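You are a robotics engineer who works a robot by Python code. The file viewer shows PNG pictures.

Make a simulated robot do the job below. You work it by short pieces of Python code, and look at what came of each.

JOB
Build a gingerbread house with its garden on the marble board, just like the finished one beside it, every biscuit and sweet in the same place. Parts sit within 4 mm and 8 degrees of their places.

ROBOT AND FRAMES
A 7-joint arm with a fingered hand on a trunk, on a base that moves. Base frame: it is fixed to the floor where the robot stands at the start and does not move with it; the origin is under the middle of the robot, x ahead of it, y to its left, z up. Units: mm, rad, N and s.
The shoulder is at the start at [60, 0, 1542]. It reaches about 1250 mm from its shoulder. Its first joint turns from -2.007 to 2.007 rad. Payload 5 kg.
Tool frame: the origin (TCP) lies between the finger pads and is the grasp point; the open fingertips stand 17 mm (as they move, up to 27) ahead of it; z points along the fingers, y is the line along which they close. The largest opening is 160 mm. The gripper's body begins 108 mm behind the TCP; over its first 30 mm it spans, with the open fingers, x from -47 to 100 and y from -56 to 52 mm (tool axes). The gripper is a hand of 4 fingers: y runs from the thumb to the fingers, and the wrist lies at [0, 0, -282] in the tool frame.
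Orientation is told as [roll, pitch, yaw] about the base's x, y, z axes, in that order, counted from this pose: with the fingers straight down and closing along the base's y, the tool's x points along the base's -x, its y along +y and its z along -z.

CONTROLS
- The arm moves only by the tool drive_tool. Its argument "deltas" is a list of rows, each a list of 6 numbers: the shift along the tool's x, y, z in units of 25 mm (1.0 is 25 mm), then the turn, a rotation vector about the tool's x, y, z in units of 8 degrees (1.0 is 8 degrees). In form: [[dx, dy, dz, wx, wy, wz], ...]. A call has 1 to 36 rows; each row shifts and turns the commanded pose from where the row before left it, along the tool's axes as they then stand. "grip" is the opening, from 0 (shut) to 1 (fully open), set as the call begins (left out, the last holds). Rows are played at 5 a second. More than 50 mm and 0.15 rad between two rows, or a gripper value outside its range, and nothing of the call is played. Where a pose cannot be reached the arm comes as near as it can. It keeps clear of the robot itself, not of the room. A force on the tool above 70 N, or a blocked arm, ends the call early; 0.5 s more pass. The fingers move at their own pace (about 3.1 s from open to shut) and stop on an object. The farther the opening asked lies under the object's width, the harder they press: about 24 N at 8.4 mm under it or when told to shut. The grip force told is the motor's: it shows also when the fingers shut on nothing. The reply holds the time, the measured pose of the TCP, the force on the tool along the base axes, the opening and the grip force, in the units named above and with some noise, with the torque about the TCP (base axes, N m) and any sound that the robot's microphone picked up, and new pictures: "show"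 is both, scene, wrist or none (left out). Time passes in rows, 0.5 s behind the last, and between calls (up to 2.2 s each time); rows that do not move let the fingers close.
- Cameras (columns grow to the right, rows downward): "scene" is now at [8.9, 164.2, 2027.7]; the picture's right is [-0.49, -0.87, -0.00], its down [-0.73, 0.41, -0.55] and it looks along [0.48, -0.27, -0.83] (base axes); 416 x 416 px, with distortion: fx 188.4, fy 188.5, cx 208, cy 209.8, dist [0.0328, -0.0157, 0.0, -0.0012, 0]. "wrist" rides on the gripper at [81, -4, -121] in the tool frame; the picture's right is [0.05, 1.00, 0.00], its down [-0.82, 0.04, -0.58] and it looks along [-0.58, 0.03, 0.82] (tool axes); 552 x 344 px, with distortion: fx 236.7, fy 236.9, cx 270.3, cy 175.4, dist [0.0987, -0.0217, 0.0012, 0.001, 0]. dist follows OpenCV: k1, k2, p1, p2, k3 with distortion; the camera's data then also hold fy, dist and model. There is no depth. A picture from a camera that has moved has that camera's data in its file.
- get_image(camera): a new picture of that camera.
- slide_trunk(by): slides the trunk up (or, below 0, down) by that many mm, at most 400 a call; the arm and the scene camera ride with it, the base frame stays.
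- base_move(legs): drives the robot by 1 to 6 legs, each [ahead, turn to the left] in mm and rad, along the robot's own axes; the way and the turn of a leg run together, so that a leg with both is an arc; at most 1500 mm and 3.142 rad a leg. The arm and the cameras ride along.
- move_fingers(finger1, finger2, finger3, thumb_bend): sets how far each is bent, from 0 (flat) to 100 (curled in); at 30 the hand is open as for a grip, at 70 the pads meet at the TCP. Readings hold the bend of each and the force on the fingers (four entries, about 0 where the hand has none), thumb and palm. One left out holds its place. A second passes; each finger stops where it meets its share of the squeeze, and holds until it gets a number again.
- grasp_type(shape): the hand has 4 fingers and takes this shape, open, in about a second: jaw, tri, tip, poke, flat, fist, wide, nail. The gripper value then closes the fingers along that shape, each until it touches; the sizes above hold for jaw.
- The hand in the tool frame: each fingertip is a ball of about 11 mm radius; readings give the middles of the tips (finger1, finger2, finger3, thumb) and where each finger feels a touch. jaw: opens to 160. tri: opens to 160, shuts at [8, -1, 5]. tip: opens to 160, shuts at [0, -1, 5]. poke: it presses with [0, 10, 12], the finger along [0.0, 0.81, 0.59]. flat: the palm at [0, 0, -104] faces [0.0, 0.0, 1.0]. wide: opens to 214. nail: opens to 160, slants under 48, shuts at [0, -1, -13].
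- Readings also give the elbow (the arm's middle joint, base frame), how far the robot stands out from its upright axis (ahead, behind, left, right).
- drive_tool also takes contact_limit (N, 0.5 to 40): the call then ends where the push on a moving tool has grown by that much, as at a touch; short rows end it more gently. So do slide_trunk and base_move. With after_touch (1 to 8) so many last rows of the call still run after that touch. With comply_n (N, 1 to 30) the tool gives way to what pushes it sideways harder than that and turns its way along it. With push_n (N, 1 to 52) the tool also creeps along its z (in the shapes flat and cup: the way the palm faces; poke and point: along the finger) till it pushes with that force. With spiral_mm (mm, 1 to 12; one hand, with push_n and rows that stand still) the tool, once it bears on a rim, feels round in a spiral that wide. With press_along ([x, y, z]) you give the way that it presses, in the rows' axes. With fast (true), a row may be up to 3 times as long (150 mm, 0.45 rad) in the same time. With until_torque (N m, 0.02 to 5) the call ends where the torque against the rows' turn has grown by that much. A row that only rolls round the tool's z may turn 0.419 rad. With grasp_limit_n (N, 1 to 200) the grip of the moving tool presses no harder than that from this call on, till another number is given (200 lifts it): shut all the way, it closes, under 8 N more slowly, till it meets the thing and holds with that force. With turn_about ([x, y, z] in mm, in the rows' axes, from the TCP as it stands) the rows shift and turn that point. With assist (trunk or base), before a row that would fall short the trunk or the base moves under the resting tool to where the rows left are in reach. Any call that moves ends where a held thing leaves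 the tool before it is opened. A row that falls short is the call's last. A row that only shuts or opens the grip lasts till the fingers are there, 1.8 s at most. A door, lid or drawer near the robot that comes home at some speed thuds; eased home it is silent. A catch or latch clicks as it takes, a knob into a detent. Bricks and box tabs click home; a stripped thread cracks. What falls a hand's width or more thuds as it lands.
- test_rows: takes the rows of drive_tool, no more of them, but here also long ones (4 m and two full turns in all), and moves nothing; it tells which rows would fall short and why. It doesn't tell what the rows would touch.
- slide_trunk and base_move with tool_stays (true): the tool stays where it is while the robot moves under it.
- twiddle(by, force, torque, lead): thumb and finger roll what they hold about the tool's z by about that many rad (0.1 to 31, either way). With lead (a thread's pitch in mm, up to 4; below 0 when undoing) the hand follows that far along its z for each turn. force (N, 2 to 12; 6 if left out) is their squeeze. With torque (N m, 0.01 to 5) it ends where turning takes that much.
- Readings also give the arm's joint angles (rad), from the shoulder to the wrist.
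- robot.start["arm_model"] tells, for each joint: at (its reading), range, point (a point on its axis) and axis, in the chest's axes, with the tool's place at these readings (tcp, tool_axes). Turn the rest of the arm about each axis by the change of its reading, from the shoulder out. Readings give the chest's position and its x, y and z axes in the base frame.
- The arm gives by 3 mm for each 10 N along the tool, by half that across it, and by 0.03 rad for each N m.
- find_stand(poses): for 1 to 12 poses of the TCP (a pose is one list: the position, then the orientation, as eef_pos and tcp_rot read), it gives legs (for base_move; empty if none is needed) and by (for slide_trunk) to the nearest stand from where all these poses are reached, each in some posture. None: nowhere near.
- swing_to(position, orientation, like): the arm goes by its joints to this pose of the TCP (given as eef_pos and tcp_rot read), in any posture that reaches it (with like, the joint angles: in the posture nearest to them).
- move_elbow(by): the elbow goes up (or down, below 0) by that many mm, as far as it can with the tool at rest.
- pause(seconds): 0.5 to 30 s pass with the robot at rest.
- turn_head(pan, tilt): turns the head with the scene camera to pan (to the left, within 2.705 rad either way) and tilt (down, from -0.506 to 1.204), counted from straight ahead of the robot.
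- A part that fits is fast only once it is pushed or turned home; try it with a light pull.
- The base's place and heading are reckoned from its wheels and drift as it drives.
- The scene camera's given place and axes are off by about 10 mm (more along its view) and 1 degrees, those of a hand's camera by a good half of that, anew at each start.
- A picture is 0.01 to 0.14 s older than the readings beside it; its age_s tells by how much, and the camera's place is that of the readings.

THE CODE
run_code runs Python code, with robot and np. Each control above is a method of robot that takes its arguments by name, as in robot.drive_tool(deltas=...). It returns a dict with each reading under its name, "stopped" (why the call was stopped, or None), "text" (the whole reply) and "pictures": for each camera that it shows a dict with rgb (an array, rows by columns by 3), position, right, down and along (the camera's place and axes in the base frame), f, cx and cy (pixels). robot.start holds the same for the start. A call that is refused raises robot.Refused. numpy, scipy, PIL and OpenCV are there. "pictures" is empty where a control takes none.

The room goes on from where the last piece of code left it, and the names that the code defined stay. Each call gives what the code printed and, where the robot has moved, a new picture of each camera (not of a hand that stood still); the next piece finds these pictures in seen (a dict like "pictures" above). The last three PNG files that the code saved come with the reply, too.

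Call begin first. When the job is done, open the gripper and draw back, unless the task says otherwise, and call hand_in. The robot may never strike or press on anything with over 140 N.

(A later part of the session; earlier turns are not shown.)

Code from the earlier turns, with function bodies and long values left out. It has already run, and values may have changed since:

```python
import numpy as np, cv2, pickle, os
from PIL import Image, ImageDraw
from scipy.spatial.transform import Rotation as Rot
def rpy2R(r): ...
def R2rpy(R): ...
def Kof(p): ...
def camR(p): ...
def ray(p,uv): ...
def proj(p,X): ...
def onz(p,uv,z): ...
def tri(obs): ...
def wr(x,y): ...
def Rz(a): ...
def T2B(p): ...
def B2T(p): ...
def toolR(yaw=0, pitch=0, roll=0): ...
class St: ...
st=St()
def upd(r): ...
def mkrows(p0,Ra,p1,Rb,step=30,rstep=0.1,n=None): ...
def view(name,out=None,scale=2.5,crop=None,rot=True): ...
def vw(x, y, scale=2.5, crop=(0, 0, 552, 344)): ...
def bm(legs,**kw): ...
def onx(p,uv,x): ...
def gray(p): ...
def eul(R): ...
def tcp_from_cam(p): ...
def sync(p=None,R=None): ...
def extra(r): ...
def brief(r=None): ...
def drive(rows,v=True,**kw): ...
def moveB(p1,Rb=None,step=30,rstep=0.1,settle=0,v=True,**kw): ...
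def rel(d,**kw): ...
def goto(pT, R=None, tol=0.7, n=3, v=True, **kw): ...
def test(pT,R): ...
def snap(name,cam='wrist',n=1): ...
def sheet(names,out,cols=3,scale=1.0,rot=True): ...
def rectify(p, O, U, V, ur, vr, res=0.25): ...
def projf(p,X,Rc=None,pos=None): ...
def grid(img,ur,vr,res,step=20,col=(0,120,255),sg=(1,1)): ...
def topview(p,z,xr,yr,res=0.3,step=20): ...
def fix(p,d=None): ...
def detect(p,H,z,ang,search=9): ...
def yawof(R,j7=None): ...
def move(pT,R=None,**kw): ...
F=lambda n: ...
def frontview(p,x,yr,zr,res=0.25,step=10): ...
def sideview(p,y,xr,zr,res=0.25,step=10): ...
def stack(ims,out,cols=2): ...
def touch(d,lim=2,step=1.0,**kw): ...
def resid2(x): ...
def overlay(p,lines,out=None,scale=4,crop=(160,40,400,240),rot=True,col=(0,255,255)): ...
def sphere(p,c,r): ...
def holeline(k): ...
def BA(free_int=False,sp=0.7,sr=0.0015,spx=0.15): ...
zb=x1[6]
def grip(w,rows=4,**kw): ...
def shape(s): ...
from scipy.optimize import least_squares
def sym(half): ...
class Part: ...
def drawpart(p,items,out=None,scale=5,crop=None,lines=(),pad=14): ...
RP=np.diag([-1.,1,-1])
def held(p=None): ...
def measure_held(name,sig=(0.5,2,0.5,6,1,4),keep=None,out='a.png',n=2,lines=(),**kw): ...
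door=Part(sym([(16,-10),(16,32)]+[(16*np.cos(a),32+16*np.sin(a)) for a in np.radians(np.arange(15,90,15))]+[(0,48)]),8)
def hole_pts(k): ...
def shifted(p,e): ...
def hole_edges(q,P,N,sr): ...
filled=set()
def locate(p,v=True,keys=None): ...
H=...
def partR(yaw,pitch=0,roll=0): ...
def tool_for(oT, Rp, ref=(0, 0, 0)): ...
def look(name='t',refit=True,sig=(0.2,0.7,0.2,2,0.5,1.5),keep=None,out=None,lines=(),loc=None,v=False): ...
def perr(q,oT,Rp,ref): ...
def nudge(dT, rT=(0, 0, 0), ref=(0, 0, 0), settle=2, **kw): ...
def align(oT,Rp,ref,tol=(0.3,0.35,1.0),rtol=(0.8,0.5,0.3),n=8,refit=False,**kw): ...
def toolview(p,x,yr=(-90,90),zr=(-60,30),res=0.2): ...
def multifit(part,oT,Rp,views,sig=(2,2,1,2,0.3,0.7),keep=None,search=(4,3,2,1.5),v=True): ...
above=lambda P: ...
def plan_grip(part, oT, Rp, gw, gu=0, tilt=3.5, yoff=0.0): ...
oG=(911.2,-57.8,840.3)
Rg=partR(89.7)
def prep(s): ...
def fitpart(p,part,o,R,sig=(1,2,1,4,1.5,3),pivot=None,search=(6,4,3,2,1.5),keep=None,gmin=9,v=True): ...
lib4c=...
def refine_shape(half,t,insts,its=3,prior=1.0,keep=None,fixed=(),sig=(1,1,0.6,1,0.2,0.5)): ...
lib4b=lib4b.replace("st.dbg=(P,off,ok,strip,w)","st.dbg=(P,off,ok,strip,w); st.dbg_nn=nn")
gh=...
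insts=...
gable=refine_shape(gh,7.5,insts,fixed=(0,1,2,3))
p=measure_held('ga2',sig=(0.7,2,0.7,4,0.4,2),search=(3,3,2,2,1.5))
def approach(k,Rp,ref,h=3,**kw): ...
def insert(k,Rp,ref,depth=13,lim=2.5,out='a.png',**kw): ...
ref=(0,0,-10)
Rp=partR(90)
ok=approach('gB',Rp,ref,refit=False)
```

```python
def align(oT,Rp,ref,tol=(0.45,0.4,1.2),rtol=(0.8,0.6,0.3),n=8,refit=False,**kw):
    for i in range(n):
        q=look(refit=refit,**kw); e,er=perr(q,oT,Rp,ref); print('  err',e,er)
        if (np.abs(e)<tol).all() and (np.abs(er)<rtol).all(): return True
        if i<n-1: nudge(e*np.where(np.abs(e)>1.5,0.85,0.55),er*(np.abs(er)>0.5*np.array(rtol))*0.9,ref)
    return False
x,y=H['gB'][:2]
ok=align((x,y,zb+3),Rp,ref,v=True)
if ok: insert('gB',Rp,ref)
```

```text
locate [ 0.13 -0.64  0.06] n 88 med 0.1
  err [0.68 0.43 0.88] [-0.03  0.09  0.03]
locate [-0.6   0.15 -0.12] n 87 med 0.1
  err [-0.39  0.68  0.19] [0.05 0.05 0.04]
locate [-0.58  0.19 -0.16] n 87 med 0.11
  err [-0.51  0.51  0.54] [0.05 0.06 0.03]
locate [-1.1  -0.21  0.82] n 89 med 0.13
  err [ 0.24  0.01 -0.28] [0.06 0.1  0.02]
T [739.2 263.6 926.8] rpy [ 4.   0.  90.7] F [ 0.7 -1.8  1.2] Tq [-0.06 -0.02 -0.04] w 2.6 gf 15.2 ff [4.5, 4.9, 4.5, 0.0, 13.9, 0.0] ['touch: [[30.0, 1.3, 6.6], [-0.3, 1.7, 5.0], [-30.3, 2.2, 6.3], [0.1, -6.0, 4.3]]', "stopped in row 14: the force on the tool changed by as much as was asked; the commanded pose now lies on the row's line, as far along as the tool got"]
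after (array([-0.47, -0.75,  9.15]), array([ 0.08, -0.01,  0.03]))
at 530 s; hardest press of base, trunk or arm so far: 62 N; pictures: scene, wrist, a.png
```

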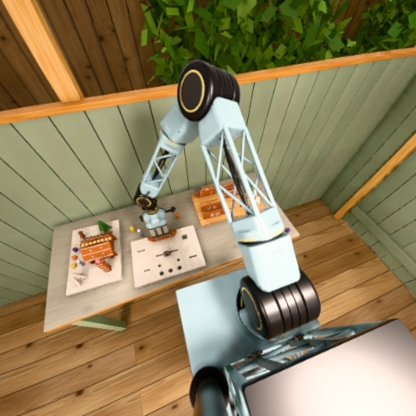

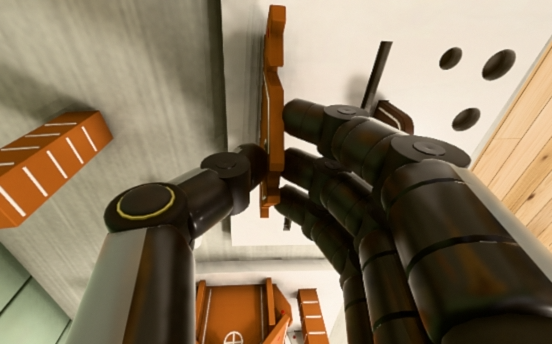

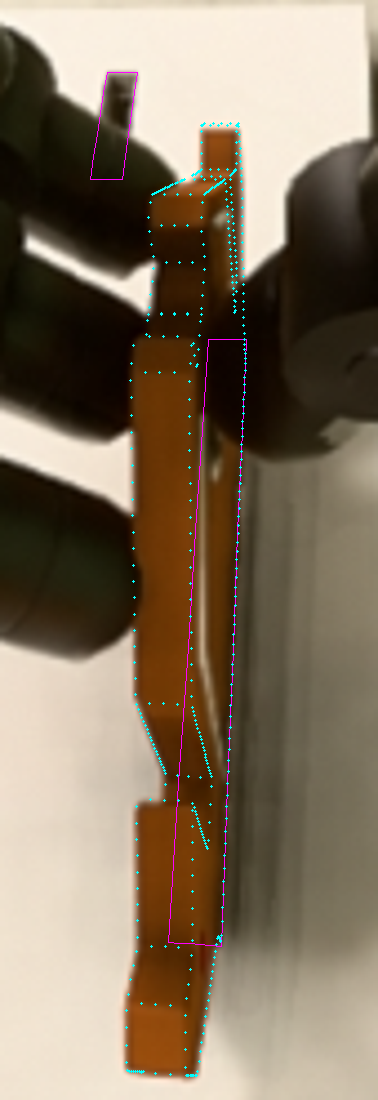

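```python
nudge((0,-0.8,0),v=True); r=touch((0,0,-2),lim=3,step=0.5); q=look(refit=False); print(perr(q,(x,y,zb),Rp,ref))
grip(24); rel((0,0,50),step=8,v=False); filled.add('gB'); snap('gb_done')
move((800,150,1040),None,v=False); grip(21)
oG=(966.3,-58.3,840.3); Rg=partR(89.7)
pT,tR=plan_grip(gable,oG,Rg,80,yoff=-1.0,tilt=3.8); print(pT)
move(pT+[0,0,100],tR,v=False); goto(pT+[0,0,45],tR); 
r=touch((0,0,-43),lim=2,step=4)
if not r['stopped']: goto(pT,tR)
p=fix(snap('gb0',n=2)); o,R=fitpart(p,gable,T2B(oG),Rg,sig=(1,1,1,1,0.2,0.5),keep=above,search=(3,2,1.5)); drawpart(p,[(gable,o,R)],'a.png')
print((o-p['tcp'])@p['tR'],st.ho); view('gb_done','b.png',scale=2)
```

```text
T [739.1 263.2 927.1] rpy [ 4.  -0.  90.7] F [ 0.3 -0.2 -0.1] Tq [ 0.04  0.01 -0.03] w 2.6 gf 15.1 ff [4.4, 4.8, 4.5, 0.0, 13.9, 0.0] ['touch: [[30.1, 1.8, 6.2], [-0.8, 2.1, 5.0], [-30.0, 1.2, 6.0], [0.5, -5.5, 5.8]]']
T [739.  263.4 926.8] rpy [ 3.9  0.  90.6] F [ 0.  -0.1  1.2] Tq [-0.02 -0.02 -0.01] w 2.6 gf 15.4 ff [4.4, 4.8, 4.6, 0.0, 14.1, 0.0] ['touch: [[29.9, 2.0, 6.4], [0.3, 1.6, 5.1], [-29.8, 1.1, 5.9], [-0.2, -6.1, 5.0]]', "stopped in row 4: the force on the tool changed by as much as was asked; the commanded pose now lies on the row's line, as far along as the tool got"]
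(array([-0.79, -0.16,  9.18]), array([0.03, 0.09, 0.08]))
T [738.6 262.7 926.4] rpy [ 3.9  0.  90.7] F [-0.2 -0.2  0.3] Tq [ 0.01 -0.02 -0.04] w 22.3 gf 0.0 ff [0.0, 0.0, 0.1, 0.0, 0.0, 0.0] 
T [ 800.3  148.1 1039.6] rpy [ 3.9 -0.1 90.7] F [-0.1 -0.1 -0. ] Tq [-0.    0.01  0.  ] w 20.2 gf 0.0 ff [0.1, 0.0, 0.0, 0.1, 0.0, 0.0] 
[965.63 -58.3  925.36]
T [964.7 -57.3 972. ] rpy [ 3.5  0.4 89.8] F [-0.1 -0.1  0. ] Tq [ 0.04  0.01 -0.02] w 20.3 gf 0.1 ff [0.0, 0.1, 0.0, 0.1, 0.1, 0.0] 
T [964.6 -59.3 927.6] rpy [ 3.5  0.5 89.8] F [ 1.8  0.3 -0.5] Tq [ 0.01  0.01 -0.02] w 20.3 gf 0.1 ff [0.0, 0.0, 0.0, 0.0, 0.1, 0.0] 
T [966.4 -57.2 926.4] rpy [ 3.8 -0.1 89.8] F [-0.1  0.  -0. ] Tq [ 0.   -0.01 -0.05] w 20.3 gf 0.0 ff [0.0, 0.1, 0.1, 0.0, 0.0, 0.1] 
fit [-0.64  0.63 -0.11  1.15 -0.03 -0.21] sd [0.42 0.37 0.65 0.34 0.19 0.18] n 190 med 0.67 strip bias -0.09
[ 1.97 -5.05 86.03] [ 0.   -6.3  84.82]
at 550 s; hardest press of base, trunk or arm so far: 62 N; pictures: scene, wrist, a.png, b.png
```

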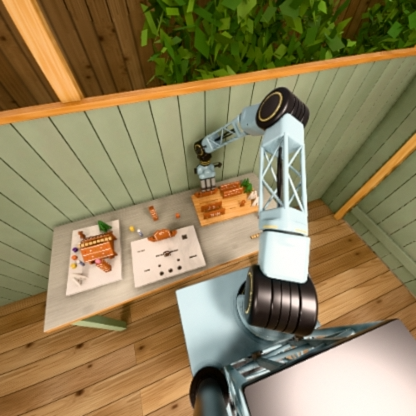

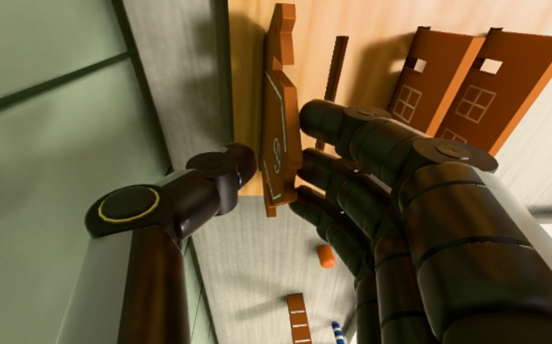

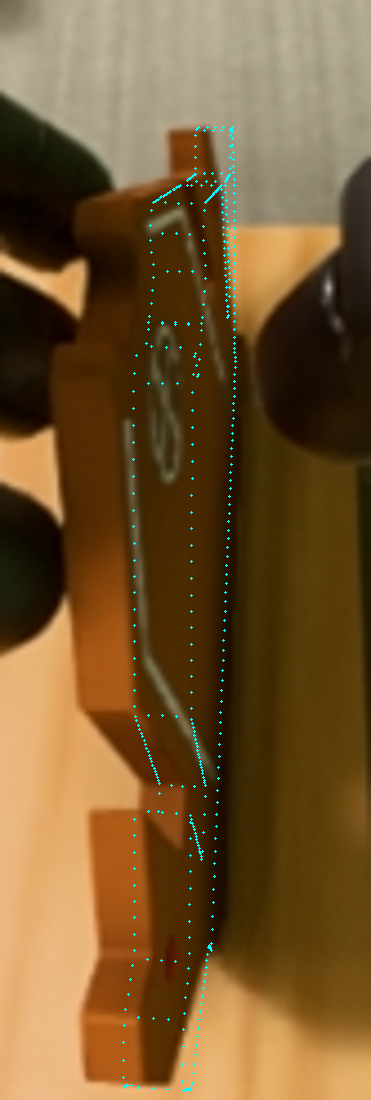

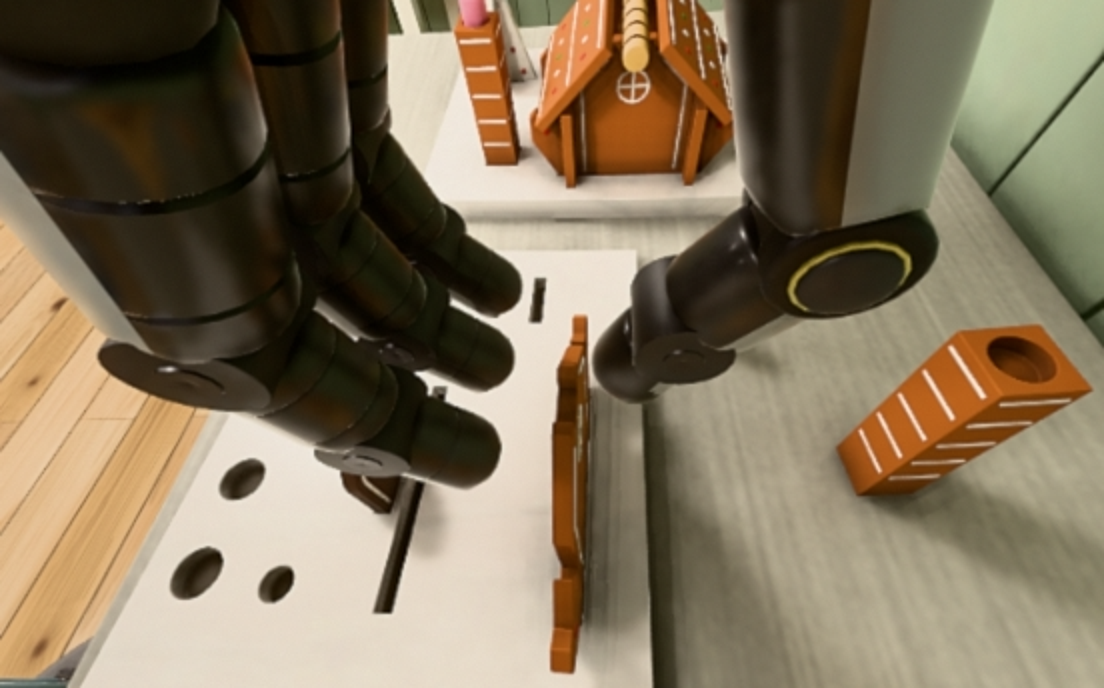

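```python
ims=[]
for n in ['ga0','ga1','gb0']:
    ims.append(drawpart(F(n),[(gable,T2B(oG),Rg)],scale=3))
r=grip(0,grasp_limit_n=15); print(r['fingertips']); p=fix(snap('gb1',n=2))
o,R=fitpart(p,gable,T2B(oG),Rg,sig=(1,1,1,2,0.4,0.5),keep=above,search=(5,3,2,1.5)); ims.append(drawpart(p,[(gable,o,R)],scale=3))
st.ho=(o-p['tcp'])@p['tR']; st.hR=p['tR'].T@R; print(st.ho,Rot.from_matrix(st.hR@RP.T).as_rotvec(degrees=True))
stack(ims,'a.png',cols=4)
```

```text
T [966.3 -57.1 926.1] rpy [ 3.9 -0.1 89.8] F [ 0.1 -0.1 -0.1] Tq [-0.02 -0.01  0.  ] w 1.6 gf 15.3 ff [5.9, 3.8, 5.8, 0.0, 15.2, 0.0] ['touch: [[30.5, 2.4, 6.4], [-0.1, 2.9, 6.2], [-29.8, 2.5, 5.8], [0.3, -5.0, 5.6]]']
[[30.6, 10.4, 6.4], [0.5, 11.6, 5.9], [-29.7, 11.1, 6.9], [0.1, -14.7, 4.6]]
fit [-0.55 -1.57  0.35 -0.93  0.08 -0.05] sd [0.32 0.19 0.38 0.16 0.22 0.09] n 335 med 0.31 strip bias 0.03
[ 1.94 -7.29 85.14] [4.8  0.22 0.16]
at 553 s; hardest press of base, trunk or arm so far: 62 N; pictures: scene, wrist, a.png
```

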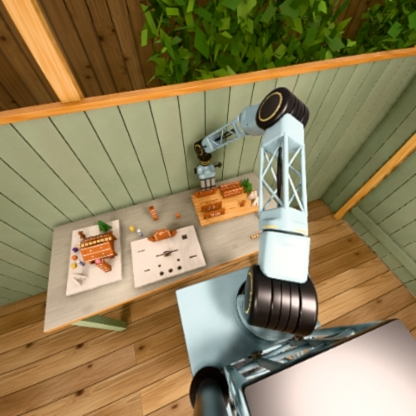

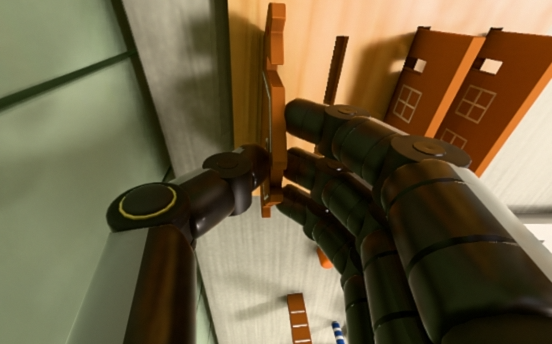

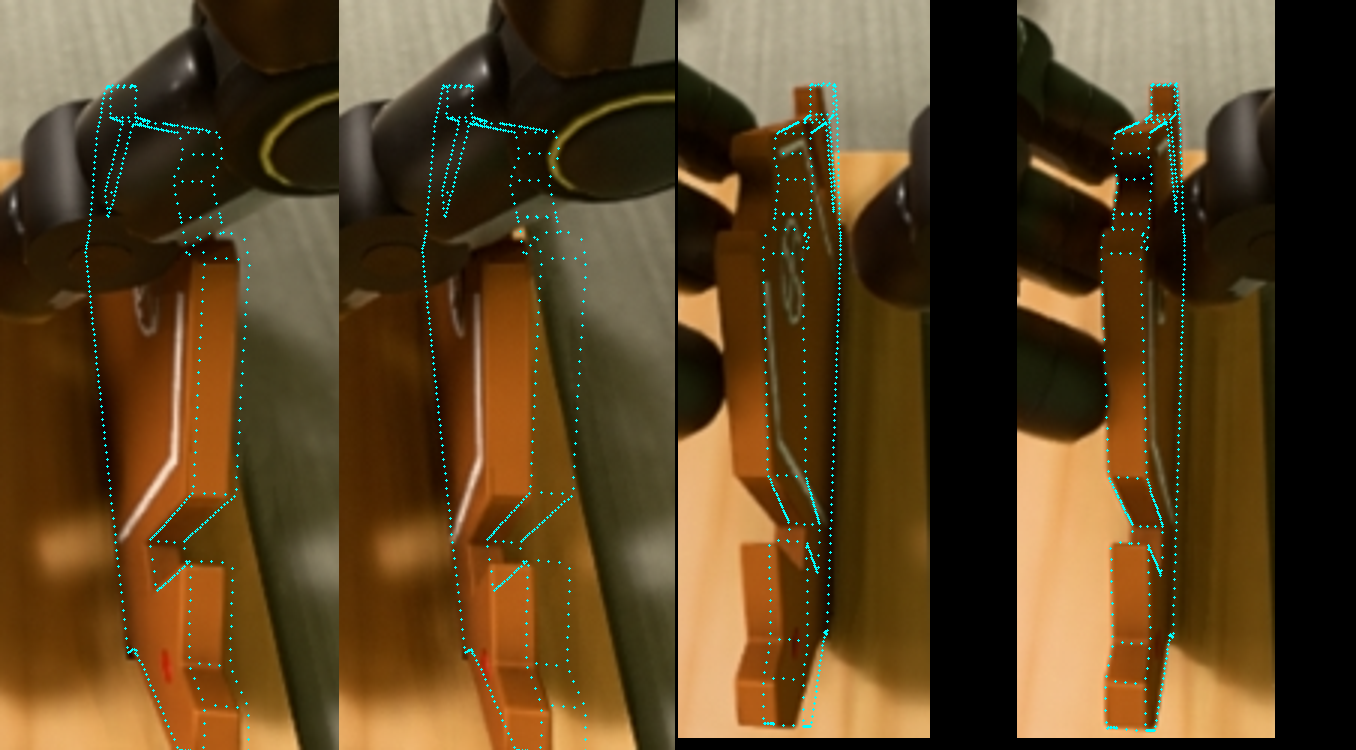

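```python
rel((0,0,6),step=2,v=False); rel((0,0,10),step=3,v=False); rel((0,0,125),step=15)
move((800,80,1066),None,v=False); move((650,100,1066),None,v=False); move((655,263,1030),None,settle=2)
p=measure_held('gb2',sig=(0.3,2,0.3,3,0.3,2),search=(4,3,2,2,1.5),out='b.png')
ref=(0,0,-10); Rp=partR(90); x,y=H['gF'][:2]
pT,tR=tool_for((x+2,y,zb+60),Rp,ref); goto(pT,tR)
q=look(refit=False,out='a.png',lines=[holeline(k) for k in H],v=True); print(perr(q,(x,y,zb),Rp,ref))
for n in ['t']:
    o,R=fitpart(q,Part(door.poly,7),T2B(H['door'][:2]+(zb,)),partR(90),sig=(.5,1,.5,5,1,2),keep=above); print('door',B2T(o),B2T(R[:,2]))
```

```text
T [ 967.7  -59.2 1068.5] rpy [ 3.8 -0.1 89.8] F [ 0.6 -0.2  0. ] Tq [ 0.01 -0.03  0.02] w 1.4 gf 14.9 ff [5.4, 4.1, 5.6, 0.0, 15.2, 0.0] ['touch: [[30.4, 3.0, 6.3], [0.3, 2.5, 5.0], [-29.7, 3.1, 6.4], [-0.6, -4.7, 4.7]]']
T [ 655.8  266.3 1032.9] rpy [ 3.9 -0.  89.7] F [ 0.3  0.7 -0.8] Tq [ 0.   -0.01 -0.03] w 1.0 gf 14.3 ff [5.4, 4.6, 5.5, 0.1, 15.4, 0.0] ['touch: [[30.2, 3.4, 5.3], [0.0, 3.6, 4.9], [-30.3, 3.2, 6.2], [0.0, -5.1, 4.9]]']
fit [-0.   -0.36  0.01 -0.17 -0.08 -0.11] sd [0.18 0.11 0.24 0.1  0.21 0.08] n 389 med 0.34 strip bias 0.05
in hand: origin [ 1.83 -7.88 85.08] rot [4.97 0.14 0.27]
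T [653.2 265.3 994.5] rpy [ 5.  -0.3 90.2] F [ 0.1  0.5 -0.6] Tq [-0.    0.01 -0.02] w 1.0 gf 14.7 ff [5.6, 4.6, 5.6, 0.0, 15.8, 0.0] ['touch: [[30.2, 3.1, 5.7], [0.8, 2.4, 4.3], [-29.5, 3.0, 5.8], [0.3, -4.7, 5.5]]']
locate [-1.39  0.27  0.51] n 83 med 0.12
(array([ -2.24,  -1.01, -59.13]), array([-0.15, -0.11,  0.03]))
fit [ 0.05  0.03  0.02 -1.08  0.16  0.51] sd [0.47 0.76 0.5  1.07 0.96 1.62] n 40 med 0.21 strip bias 0.07
door [635.83 263.28 840.42] [-0.02  0.    1.  ]
at 566 s; hardest press of base, trunk or arm so far: 62 N; pictures: scene, wrist, b.png, a.png
```

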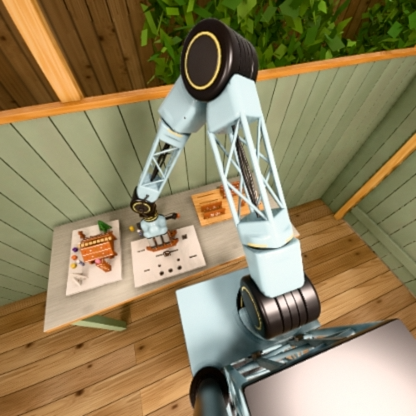

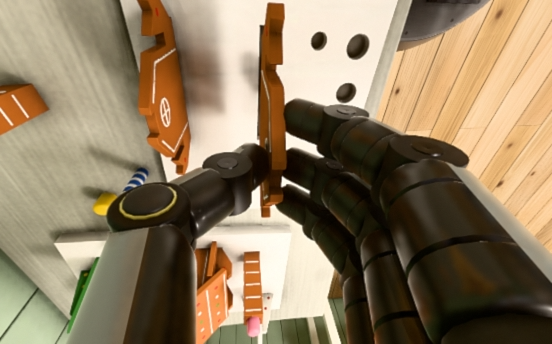

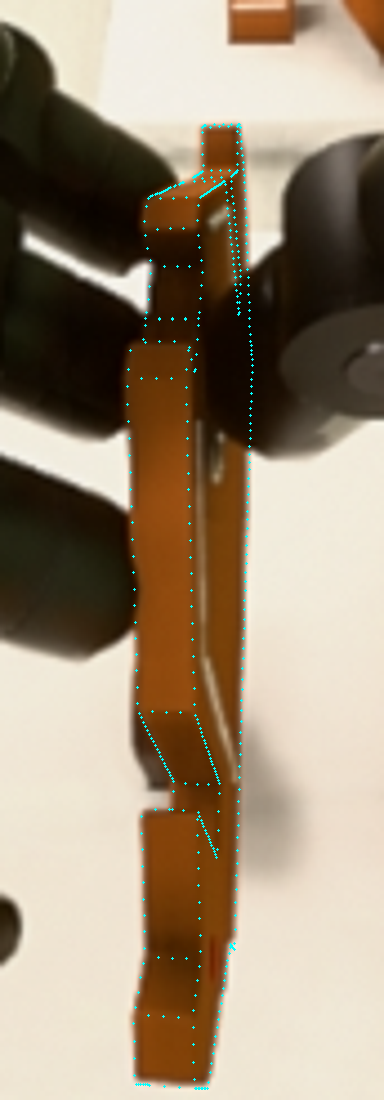

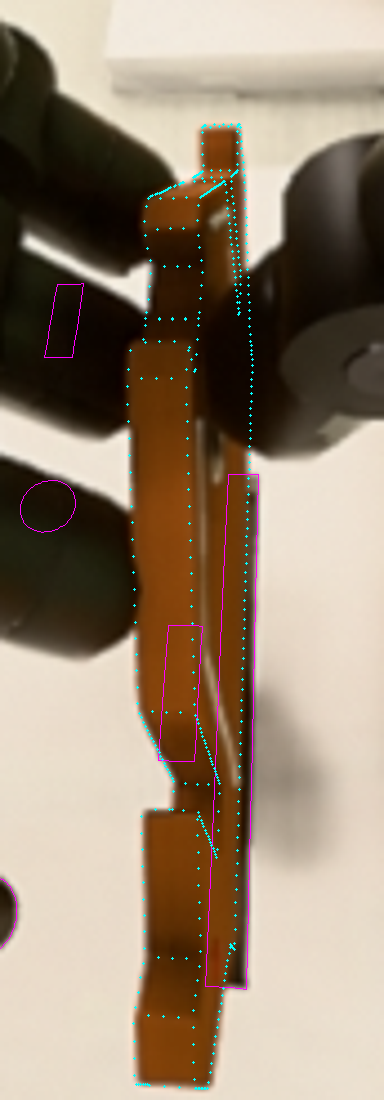

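```python
r=touch((0,0,-40),lim=2,step=3)
assert not r['stopped']
q=look(refit=True,v=True)
ok=approach('gF',Rp,ref,refit=False)
q=look(refit=True,v=True,out='b.png',lines=[holeline(k) for k in H]); print(perr(q,(x,y,zb),Rp,ref))
ok=align((x,y,zb+3),Rp,ref)
if ok: insert('gF',Rp,ref)
```

```text
T [650.8 265.1 955.2] rpy [ 5.  -0.2 90.2] F [ 0.1  0.2 -0.8] Tq [-0.    0.03  0.01] w 0.4 gf 14.8 ff [5.5, 4.3, 5.7, 0.0, 15.3, 0.0] ['touch: [[30.7, 3.4, 5.8], [0.5, 3.8, 5.2], [-29.9, 2.7, 6.6], [-0.6, -4.9, 4.9]]']
fit [-0.03 -0.42 -0.04 -0.18  0.34 -0.64] sd [0.15 0.13 0.18 0.13 0.26 0.13] n 334 med 0.44 strip bias 0.11
locate [0.39 0.48 0.12] n 71 med 0.09
  err [-1.56 -1.04  0.79] [-0.19  0.29  0.15]
  err [ 0.94 -0.71 -1.53] [ 0.16 -0.39  0.25]
  err [-0.02  0.84 -0.37] [ 0.22  0.07 -0.29]
  err [ 0.76  0.07 -0.37] [ 0.32  0.16 -0.3 ]
  err [-0.   -0.01 -0.54] [0.35 0.12 0.09]
fit [-0.02 -0.12 -0.02 -0.74  0.15 -0.36] sd [0.15 0.13 0.18 0.13 0.25 0.12] n 328 med 0.42 strip bias 0.02
locate [-0.2   0.56  0.3 ] n 58 med 0.11
(array([-1.27,  0.26, -3.56]), array([0.5 , 0.86, 0.45]))
  err [-1.27  0.25 -0.54] [0.5  0.86 0.45]
  err [-0.26 -0.55  0.22] [-0.25 -0.01  0.03]
  err [-0.3  -0.03  0.27] [-0.25 -0.02  0.03]
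T [648.6 264.8 937. ] rpy [ 5.8 -0.9 91.2] F [-0.  -0.4 -0.9] Tq [-0.03 -0.02 -0.02] w 0.5 gf 14.5 ff [6.2, 3.6, 6.2, 0.0, 15.9, 0.0] ['touch: [[30.1, 2.7, 5.6], [-0.3, 2.7, 5.5], [-30.1, 2.9, 6.1], [0.0, -5.2, 5.4]]', "stopped in row 5: the force on the tool changed by as much as was asked; the commanded pose now lies on the row's line, as far along as the tool got"]
after (array([ 0.55,  0.  , -1.29]), array([-0.29,  0.01,  0.01]))
at 576 s; hardest press of base, trunk or arm so far: 62 N; pictures: scene, wrist, b.png, a.png
```

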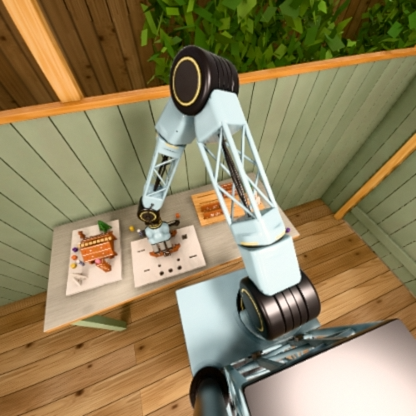

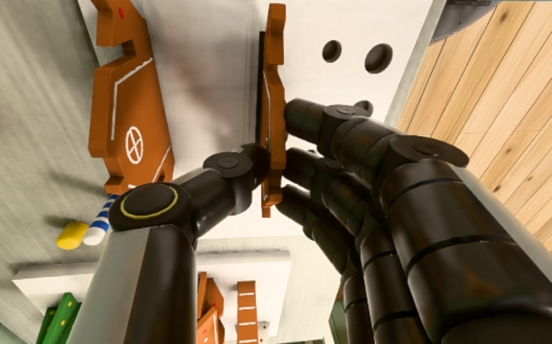

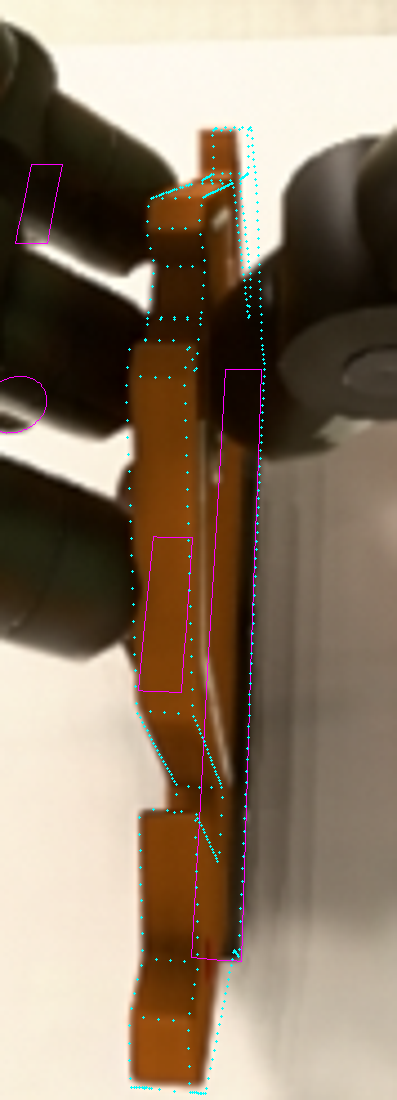

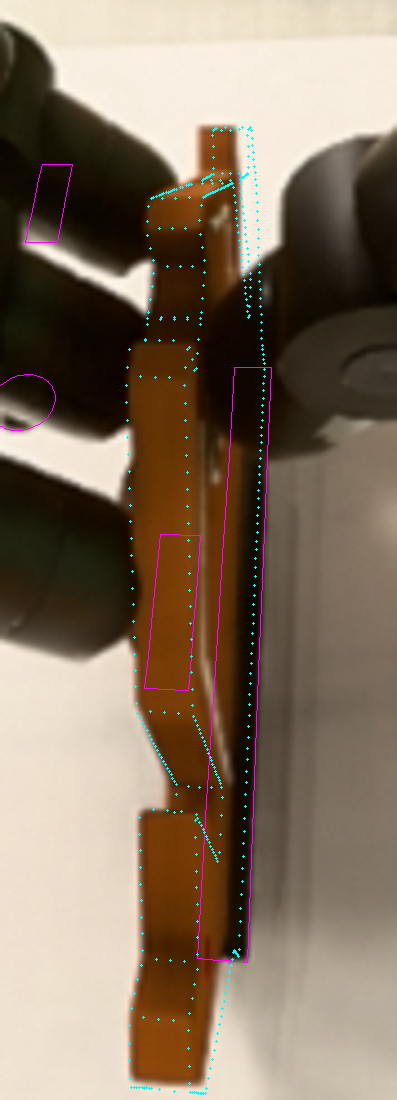

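```python
rel((0,0,12),step=4,v=False); rel((14,0,6),step=5,settle=2,v=False)
st.ho=np.array([1.83,-7.88,85.08]); st.hR=Rot.from_rotvec([4.97,0.14,0.27],degrees=True).as_matrix()@RP
p=measure_held('gb3',sig=(0.3,2,0.3,3,0.3,2),search=(4,3,2,2,1.5),out='b.png')
ok=approach('gF',Rp,ref,refit=False)
if ok: insert('gF',Rp,ref)
```

```text
fit [ 0.03 -0.   -0.04  1.16 -0.03  0.04] sd [0.19 0.11 0.25 0.1  0.21 0.08] n 389 med 0.31 strip bias 0.06
in hand: origin [ 1.75 -6.26 85.26] rot [3.81 0.11 0.23]
  err [ 0.35  1.11 -0.45] [-0.18 -0.17 -0.03]
  err [ 1.    0.78 -1.51] [0.45 0.19 0.  ]
  err [-0.82 -1.13 -0.46] [-0.01  0.31  0.01]
  err [ 0.45 -0.98 -1.  ] [-0.14 -0.22  0.03]
  err [-0.35  0.36  0.39] [-0.26 -0.2  -0.03]
T [650.4 264.5 927.3] rpy [ 3.9 -0.3 90.2] F [-0.9 -1.5  1.3] Tq [-0.03  0.01  0.  ] w 0.8 gf 15.0 ff [6.5, 4.7, 5.3, 0.1, 16.4, 0.0] ['touch: [[29.6, 3.1, 5.8], [0.2, 3.1, 4.7], [-29.5, 3.2, 6.1], [0.3, -4.7, 5.3]]', "stopped in row 14: the force on the tool changed by as much as was asked; the commanded pose now lies on the row's line, as far along as the tool got"]
after (array([-0.45, -0.19,  9.11]), array([-0.14, -0.14,  0.05]))
at 586 s; hardest press of base, trunk or arm so far: 62 N; pictures: scene, wrist, b.png, a.png
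```

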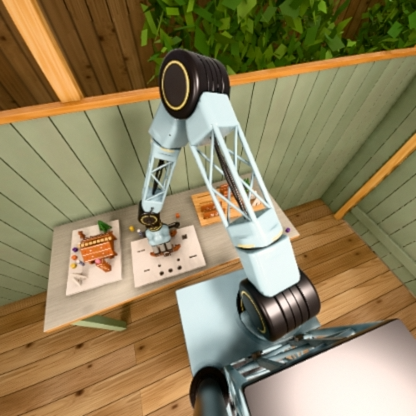

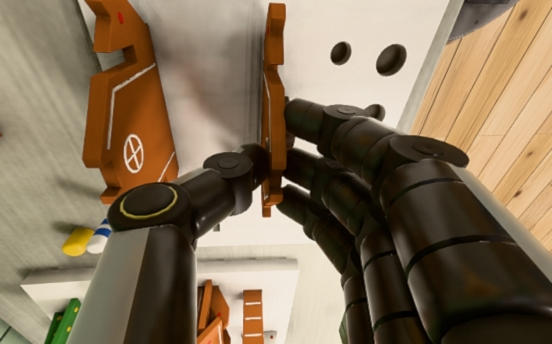

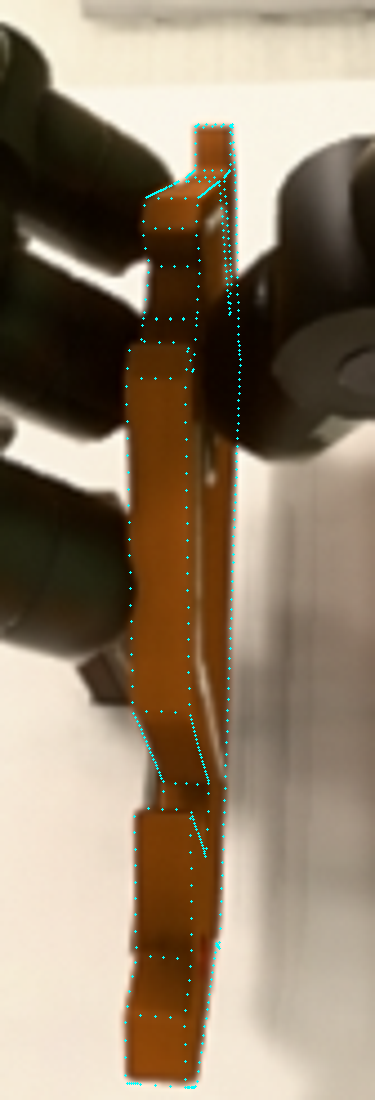

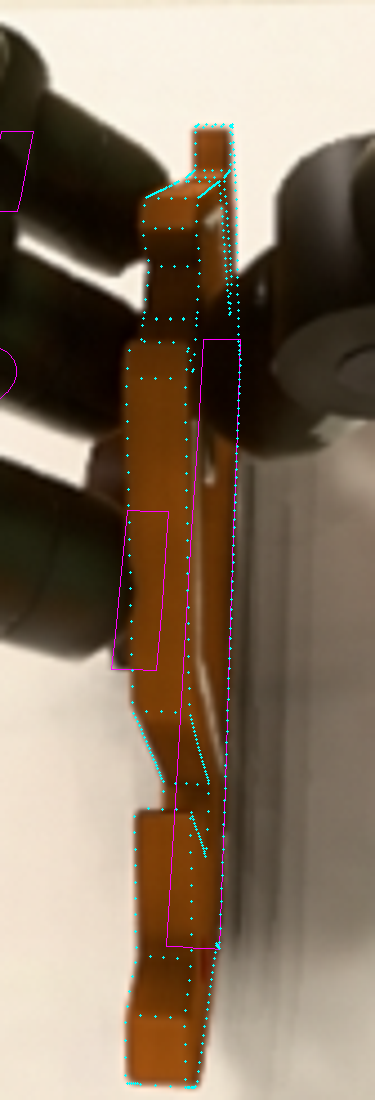

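```python
nudge((-0.5,-0.7,0),v=True); r=touch((0,0,-2),lim=3,step=0.5); q=look(refit=False); print(perr(q,(x,y,zb),Rp,ref))
grip(26); rel((0,0,60),step=8,v=False); filled.add('gF')
move((695,200,1030),toolR(90),v=False); shape('wide')
for n,pT,(yw,pt) in [('s0',(695,200,1020),(90,0)),('s1',(695,120,1020),(90,-10)),('s2',(640,263,1030),(8,0))]:
    goto(pT,toolR(yw,pt),v=False); snap(n,n=2)
    q=locate(F(n))
    for k in('gF','gB'):
        o,R=fitpart(q,gable,T2B(H[k][:2]+(zb,)),partR(90),sig=(1,1,1,4,0.3,0.7),keep=above,v=False); print(k,B2T(o),B2T(Rot.from_matrix(R@partR(90).T).as_rotvec(degrees=True)))
move((760,0,1040),toolR(60),v=False)
for n,pT,(yw,pt) in [('w0',(730,-57,950),(5,-20)),('w1',(800,-57,980),(5,0)),('w2',(825,-100,980),(90,0)),('w3',(860,-57,980),(180,0))]:
    goto(pT,toolR(yw,pt),v=False); snap(n,n=2)
sheet(['s0','s1','s2','w0','w1','w3'],'b.png')
stack([frontview(F('w0'),791,(-135,20),(825,910),res=0.2),frontview(F('w1'),847.5,(-135,20),(825,910),res=0.2),frontview(F('w3'),854.5,(-135,20),(825,910),res=0.2)],'a.png')
```

```text
T [650.2 264.7 926.7] rpy [ 3.9 -0.3 90.2] F [0.1 0.6 0.7] Tq [ 0.02 -0.03 -0.03] w 0.8 gf 15.4 ff [6.3, 4.7, 5.3, 0.0, 16.5, 0.1] ['touch: [[30.1, 3.5, 5.9], [0.0, 2.6, 5.3], [-29.9, 3.0, 6.2], [0.3, -4.3, 5.5]]']
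T [650.2 264.9 926.6] rpy [ 3.9 -0.2 90.2] F [ 0.2 -0.2  0.9] Tq [-0.02 -0.03 -0.02] w 1.2 gf 15.2 ff [6.5, 4.7, 5.4, 0.1, 16.6, 0.0] ['touch: [[30.3, 2.8, 5.2], [0.6, 3.0, 4.5], [-29.8, 3.7, 6.3], [-0.2, -4.8, 4.4]]', "stopped in row 3: the force on the tool changed by as much as was asked; the commanded pose now lies on the row's line, as far along as the tool got"]
(array([0.03, 0.7 , 9.22]), array([-0.1 , -0.13,  0.04]))
T [650.3 265.  926.4] rpy [ 3.9 -0.3 90.2] F [-0.3 -0.3  0.1] Tq [ 0.   -0.03  0.  ] w 25.6 gf 0.0 ff [0.0, 0.1, 0.0, 0.0, 0.1, 0.0] 
locate [-0.19 -0.57  0.87] n 164 med 0.14
gF [650.03 262.62 840.21] [0.08 0.03 0.15]
gB [739.6  263.   840.45] [ 0.    0.11 -0.11]
locate [-0.45  0.94  1.11] n 168 med 0.18
gF [650.16 262.79 840.12] [0.04 0.01 0.15]
gB [740.06 262.95 840.46] [-0.04 -0.15 -0.02]
locate [ 0.66  0.13 -0.15] n 113 med 0.16
gF [649.89 262.86 840.59] [0.   0.25 0.29]
gB [739.58 263.43 840.55] [-0.01 -0.09 -0.04]
at 629 s; hardest press of base, trunk or arm so far: 62 N; pictures: scene, wrist, b.png, a.png
```

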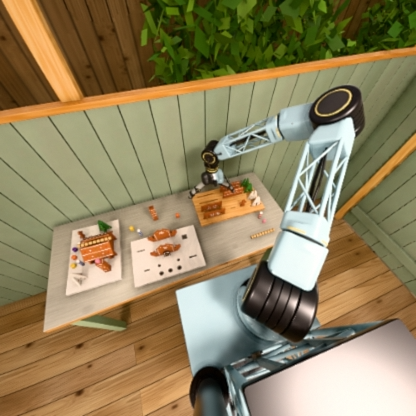

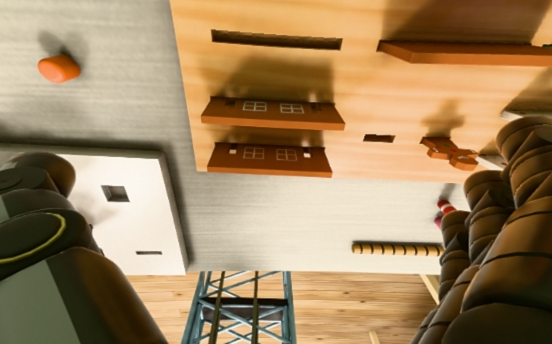

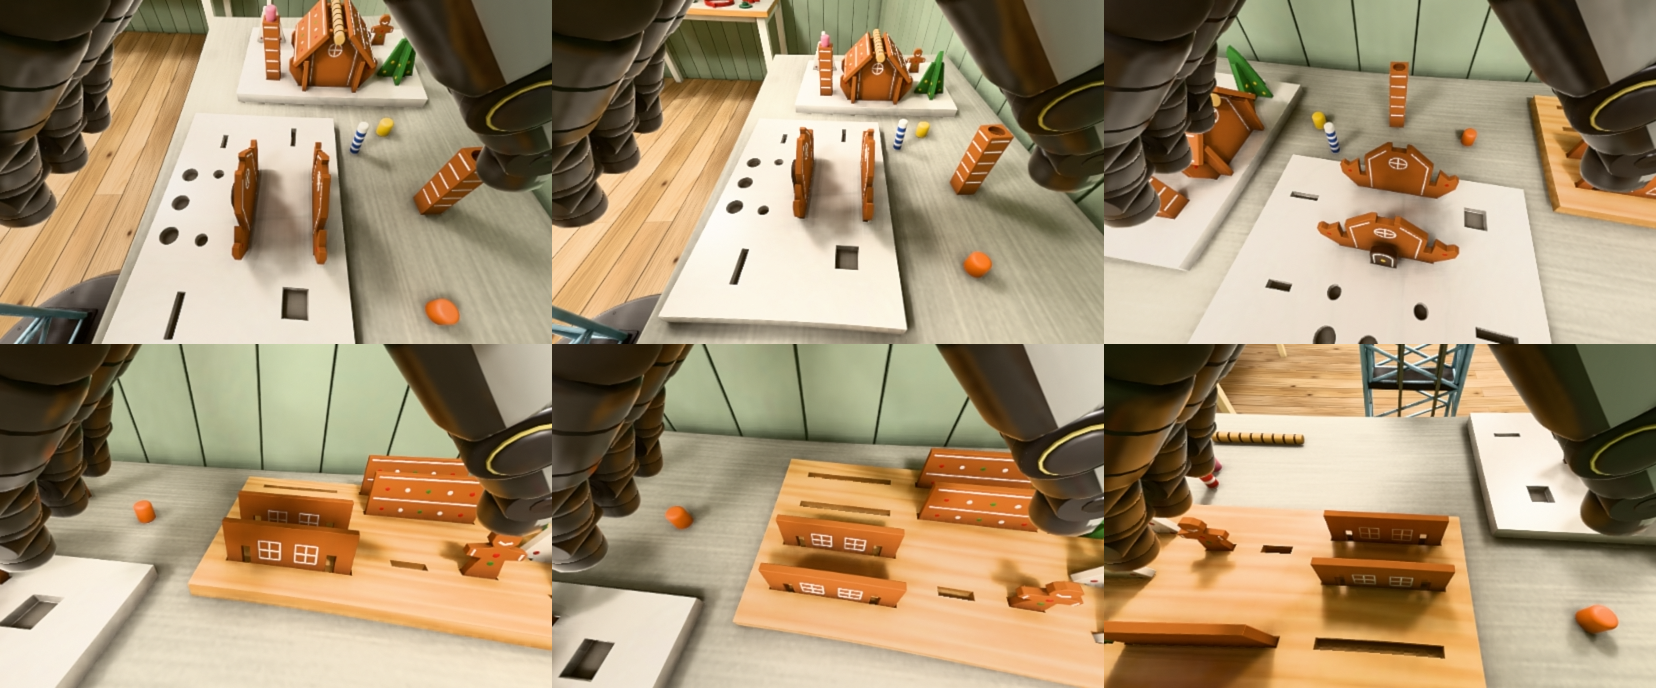

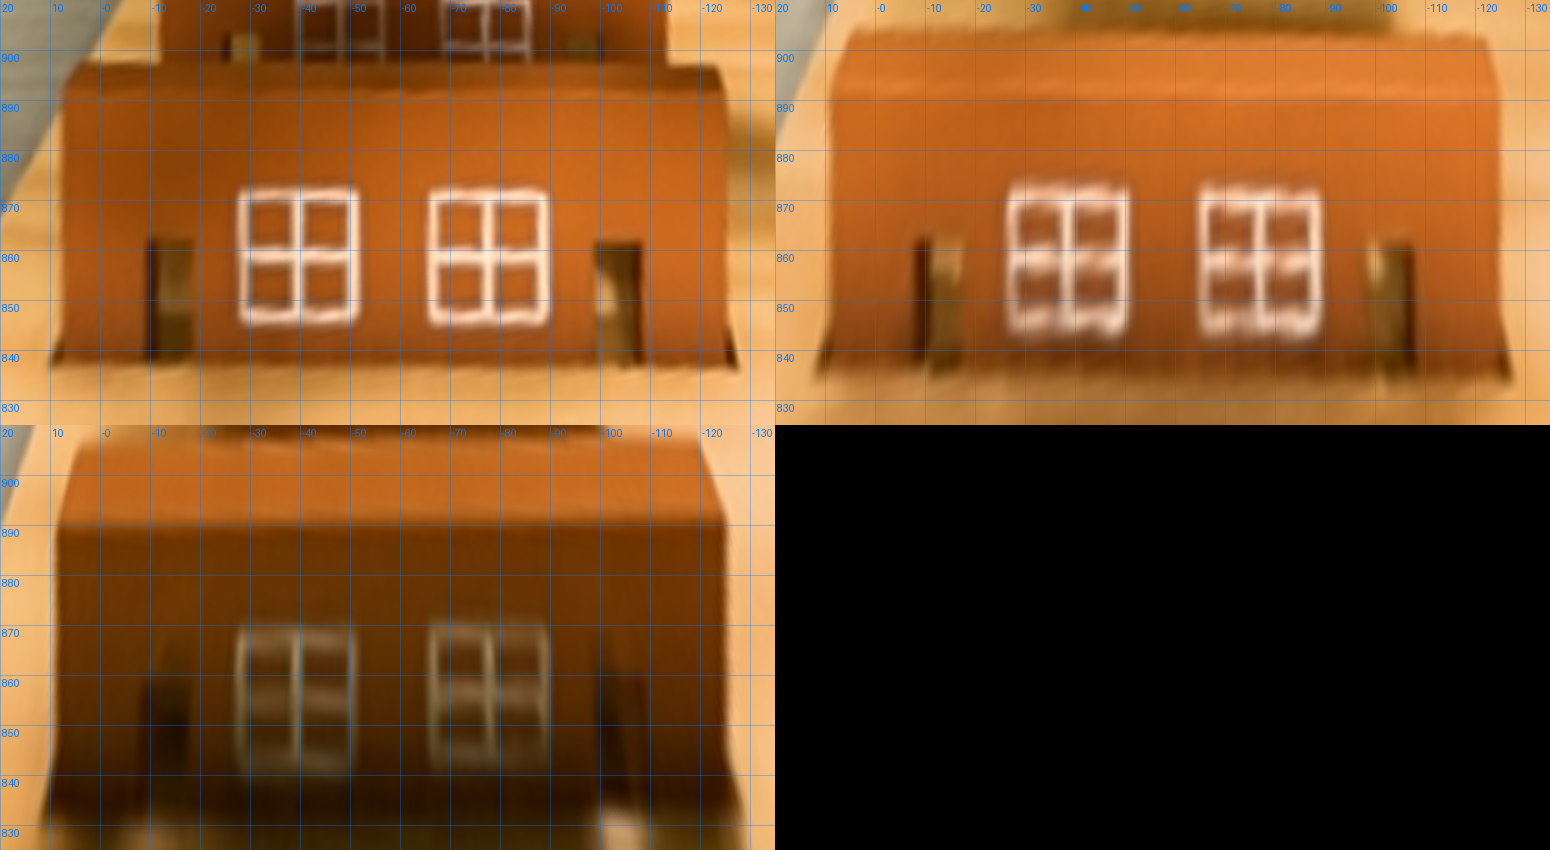

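```python
wh_=[(0,0),(40.2,0),(40.2,33),(49.8,33),(49.8,0),(66.8,0),(66.8,62),(0,62)]
wall=Part(sym(wh_),7); abw=lambda P:P[:,2]>11
res={}
for X in(795,851):
    res[X]=multifit(wall,(X,-57.8,830.3),partR(89.7),['w0','w1','w2','w3','g2','g3','g5','k6'],keep=abw,sig=(2,2,1,1,0.2,0.5)); print(np.median(res[X],0))
insts=[(F(n),T2B(np.median(res[X],0)[:3]),partR(89.7),abw) for n in['w0','w1','w2','w3','g2','g3','g5','k6'] for X in res]
_=refine_shape(wh_,7,insts,fixed=(0,1,3,9,11,14))
```

```text
w0 [794.75 -58.65 829.69  -0.01   0.13  -0.03]
w1 [794.99 -57.39 830.88   0.01   0.51  -0.02]
w2 [795.3  -57.12 830.62  -0.    -0.12  -0.11]
w3 [796.32 -58.01 829.59   0.     0.01   0.04]
g2 [796.14 -55.23 830.39  -0.02  -0.22  -0.04]
g3 [795.84 -57.47 830.2   -0.    -0.22  -0.03]
g5 [796.01 -57.36 829.89  -0.     0.21  -0.12]
k6 [794.88 -58.09 830.43   0.01   0.51   0.02]
[795.57 -57.43 830.29  -0.     0.07  -0.03]
w0 [850.22 -58.88 829.44   0.01  -0.49  -0.07]
w1 [850.21 -57.75 830.9    0.02   0.42  -0.1 ]
w2 [850.25 -57.55 830.39  -0.     0.02   0.11]
w3 [851.47 -58.32 830.09   0.     0.03   0.04]
g2 [851.33 -55.66 830.57  -0.02  -0.35  -0.12]
g3 [850.89 -57.75 830.52  -0.    -0.1   -0.02]
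g5 [851.21 -57.66 830.17   0.01   0.08  -0.06]
k6 [850.34 -58.25 830.36   0.     0.15   0.07]
[850.62 -57.75 830.38   0.     0.02  -0.04]
[[0.0, 0.0], [40.3, -0.0], [40.4, 31.5], [49.3, 31.8], [50.4, 0.0], [67.1, 0.0], [66.8, 62.0], [0.0, 62.0]] 7.02
at 629 s; hardest press of base, trunk or arm so far: 62 N; pictures: none, as the robot has not moved
```

```python
wall=Part(sym([(0,0),(40.3,0),(40.3,32),(49.7,32),(49.7,0),(66.9,0),(66.9,62),(0,62)]),7)
def pick_plate(part,oT,Rp,gw,name,keep,opening=24,force=15,tilt=4.2,yoff=0.5,gu=0,lift=90):
    pT,tR=plan_grip(part,oT,Rp,gw,gu=gu,tilt=tilt,yoff=yoff)
    move(pT+[0,0,80],tR,v=False); grip(opening); goto(pT+[0,0,35],tR,v=False)
    r=touch((0,0,-33),lim=3,step=4,v=False)
    if r['stopped']: return False
    goto(pT,tR)
    p=fix(snap(name+'0',n=2)); o,R=fitpart(p,part,T2B(oT),Rp,sig=(.8,1,.8,1,0.1,0.5),keep=keep,search=(3,2,1.5)); ims=[drawpart(p,[(part,o,R)],scale=4)]
    print('before',(o-p['tcp'])@p['tR'],'plan',st.ho)
    ho=(o-p['tcp'])@p['tR']; st.ho=np.array([ho[0],st.ho[1],ho[2]])
    r=grip(0,grasp_limit_n=force)
    p=measure_held(name+'1',sig=(0.4,2,0.4,3,0.3,3),keep=keep,search=(5,4,3,2,1.5),out=None); ims.append(drawpart(p,[(part,)+held(p)],scale=4))
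    stack(ims,'a.png')
    if lift:
        rel((0,0,6),step=2,v=False); rel((0,0,10),step=3); rel((0,0,lift-16),step=15,v=False)
    return True
move((800,-57,990),toolR(90),v=False); shape('tip')
pick_plate(wall,(795.5,-57.7,830.3),partR(89.7),50,'wa',abw,lift=140)
```

```text
T [796.1 -57.8 964.8] rpy [ 4.3 -0.  89.8] F [ 0.3  0.1 -0.2] Tq [ 0.01 -0.04  0.  ] w 25.0 gf 0.1 ff [0.1, 0.1, 0.0, 0.0, 0.0, 0.0] 
T [795.  -57.4 884.7] rpy [ 4.4 -0.  89.9] F [-0.1 -0.4 -0.2] Tq [-0.02  0.02  0.04] w 25.0 gf 0.1 ff [0.0, 0.0, 0.0, 0.1, 0.0, 0.0] 
fit [ 0.41 -0.46  0.57 -0.19  0.01 -0.15] sd [0.2  0.29 0.69 0.31 0.1  0.08] n 258 med 0.21 strip bias 0.05
before [-0.1  -5.06 53.63] plan [ 0.   -3.16 54.87]
T [795.1 -57.5 884.6] rpy [ 4.4 -0.  89.9] F [-0.2 -0.1 -0.2] Tq [ 0.02 -0.01 -0.01] w 5.2 gf 14.7 ff [0.0, 13.2, 0.0, 0.0, 13.3, 0.0] ['touch: [-, [-0.8, 5.7, 5.2], -, [-0.3, -3.6, 4.9]]']
fit [ 0.12  0.76  0.13 -2.3   0.03 -0.31] sd [0.14 0.1  0.38 0.4  0.27 0.1 ] n 249 med 0.24 strip bias 0.05
in hand: origin [-0.2  -4.34 53.38] rot [6.5  0.02 0.31]
T [796.8 -58.6 901.6] rpy [ 4.4 -0.  89.9] F [-0.2  0.  -0.4] Tq [0.05 0.01 0.  ] w 5.2 gf 14.8 ff [0.0, 13.2, 0.0, 0.0, 13.1, 0.0] ['touch: [-, [0.2, 4.3, 4.8], -, [-0.1, -2.8, 4.8]]']
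at 655 s; hardest press of base, trunk or arm so far: 62 N; pictures: scene, wrist, a.png
```

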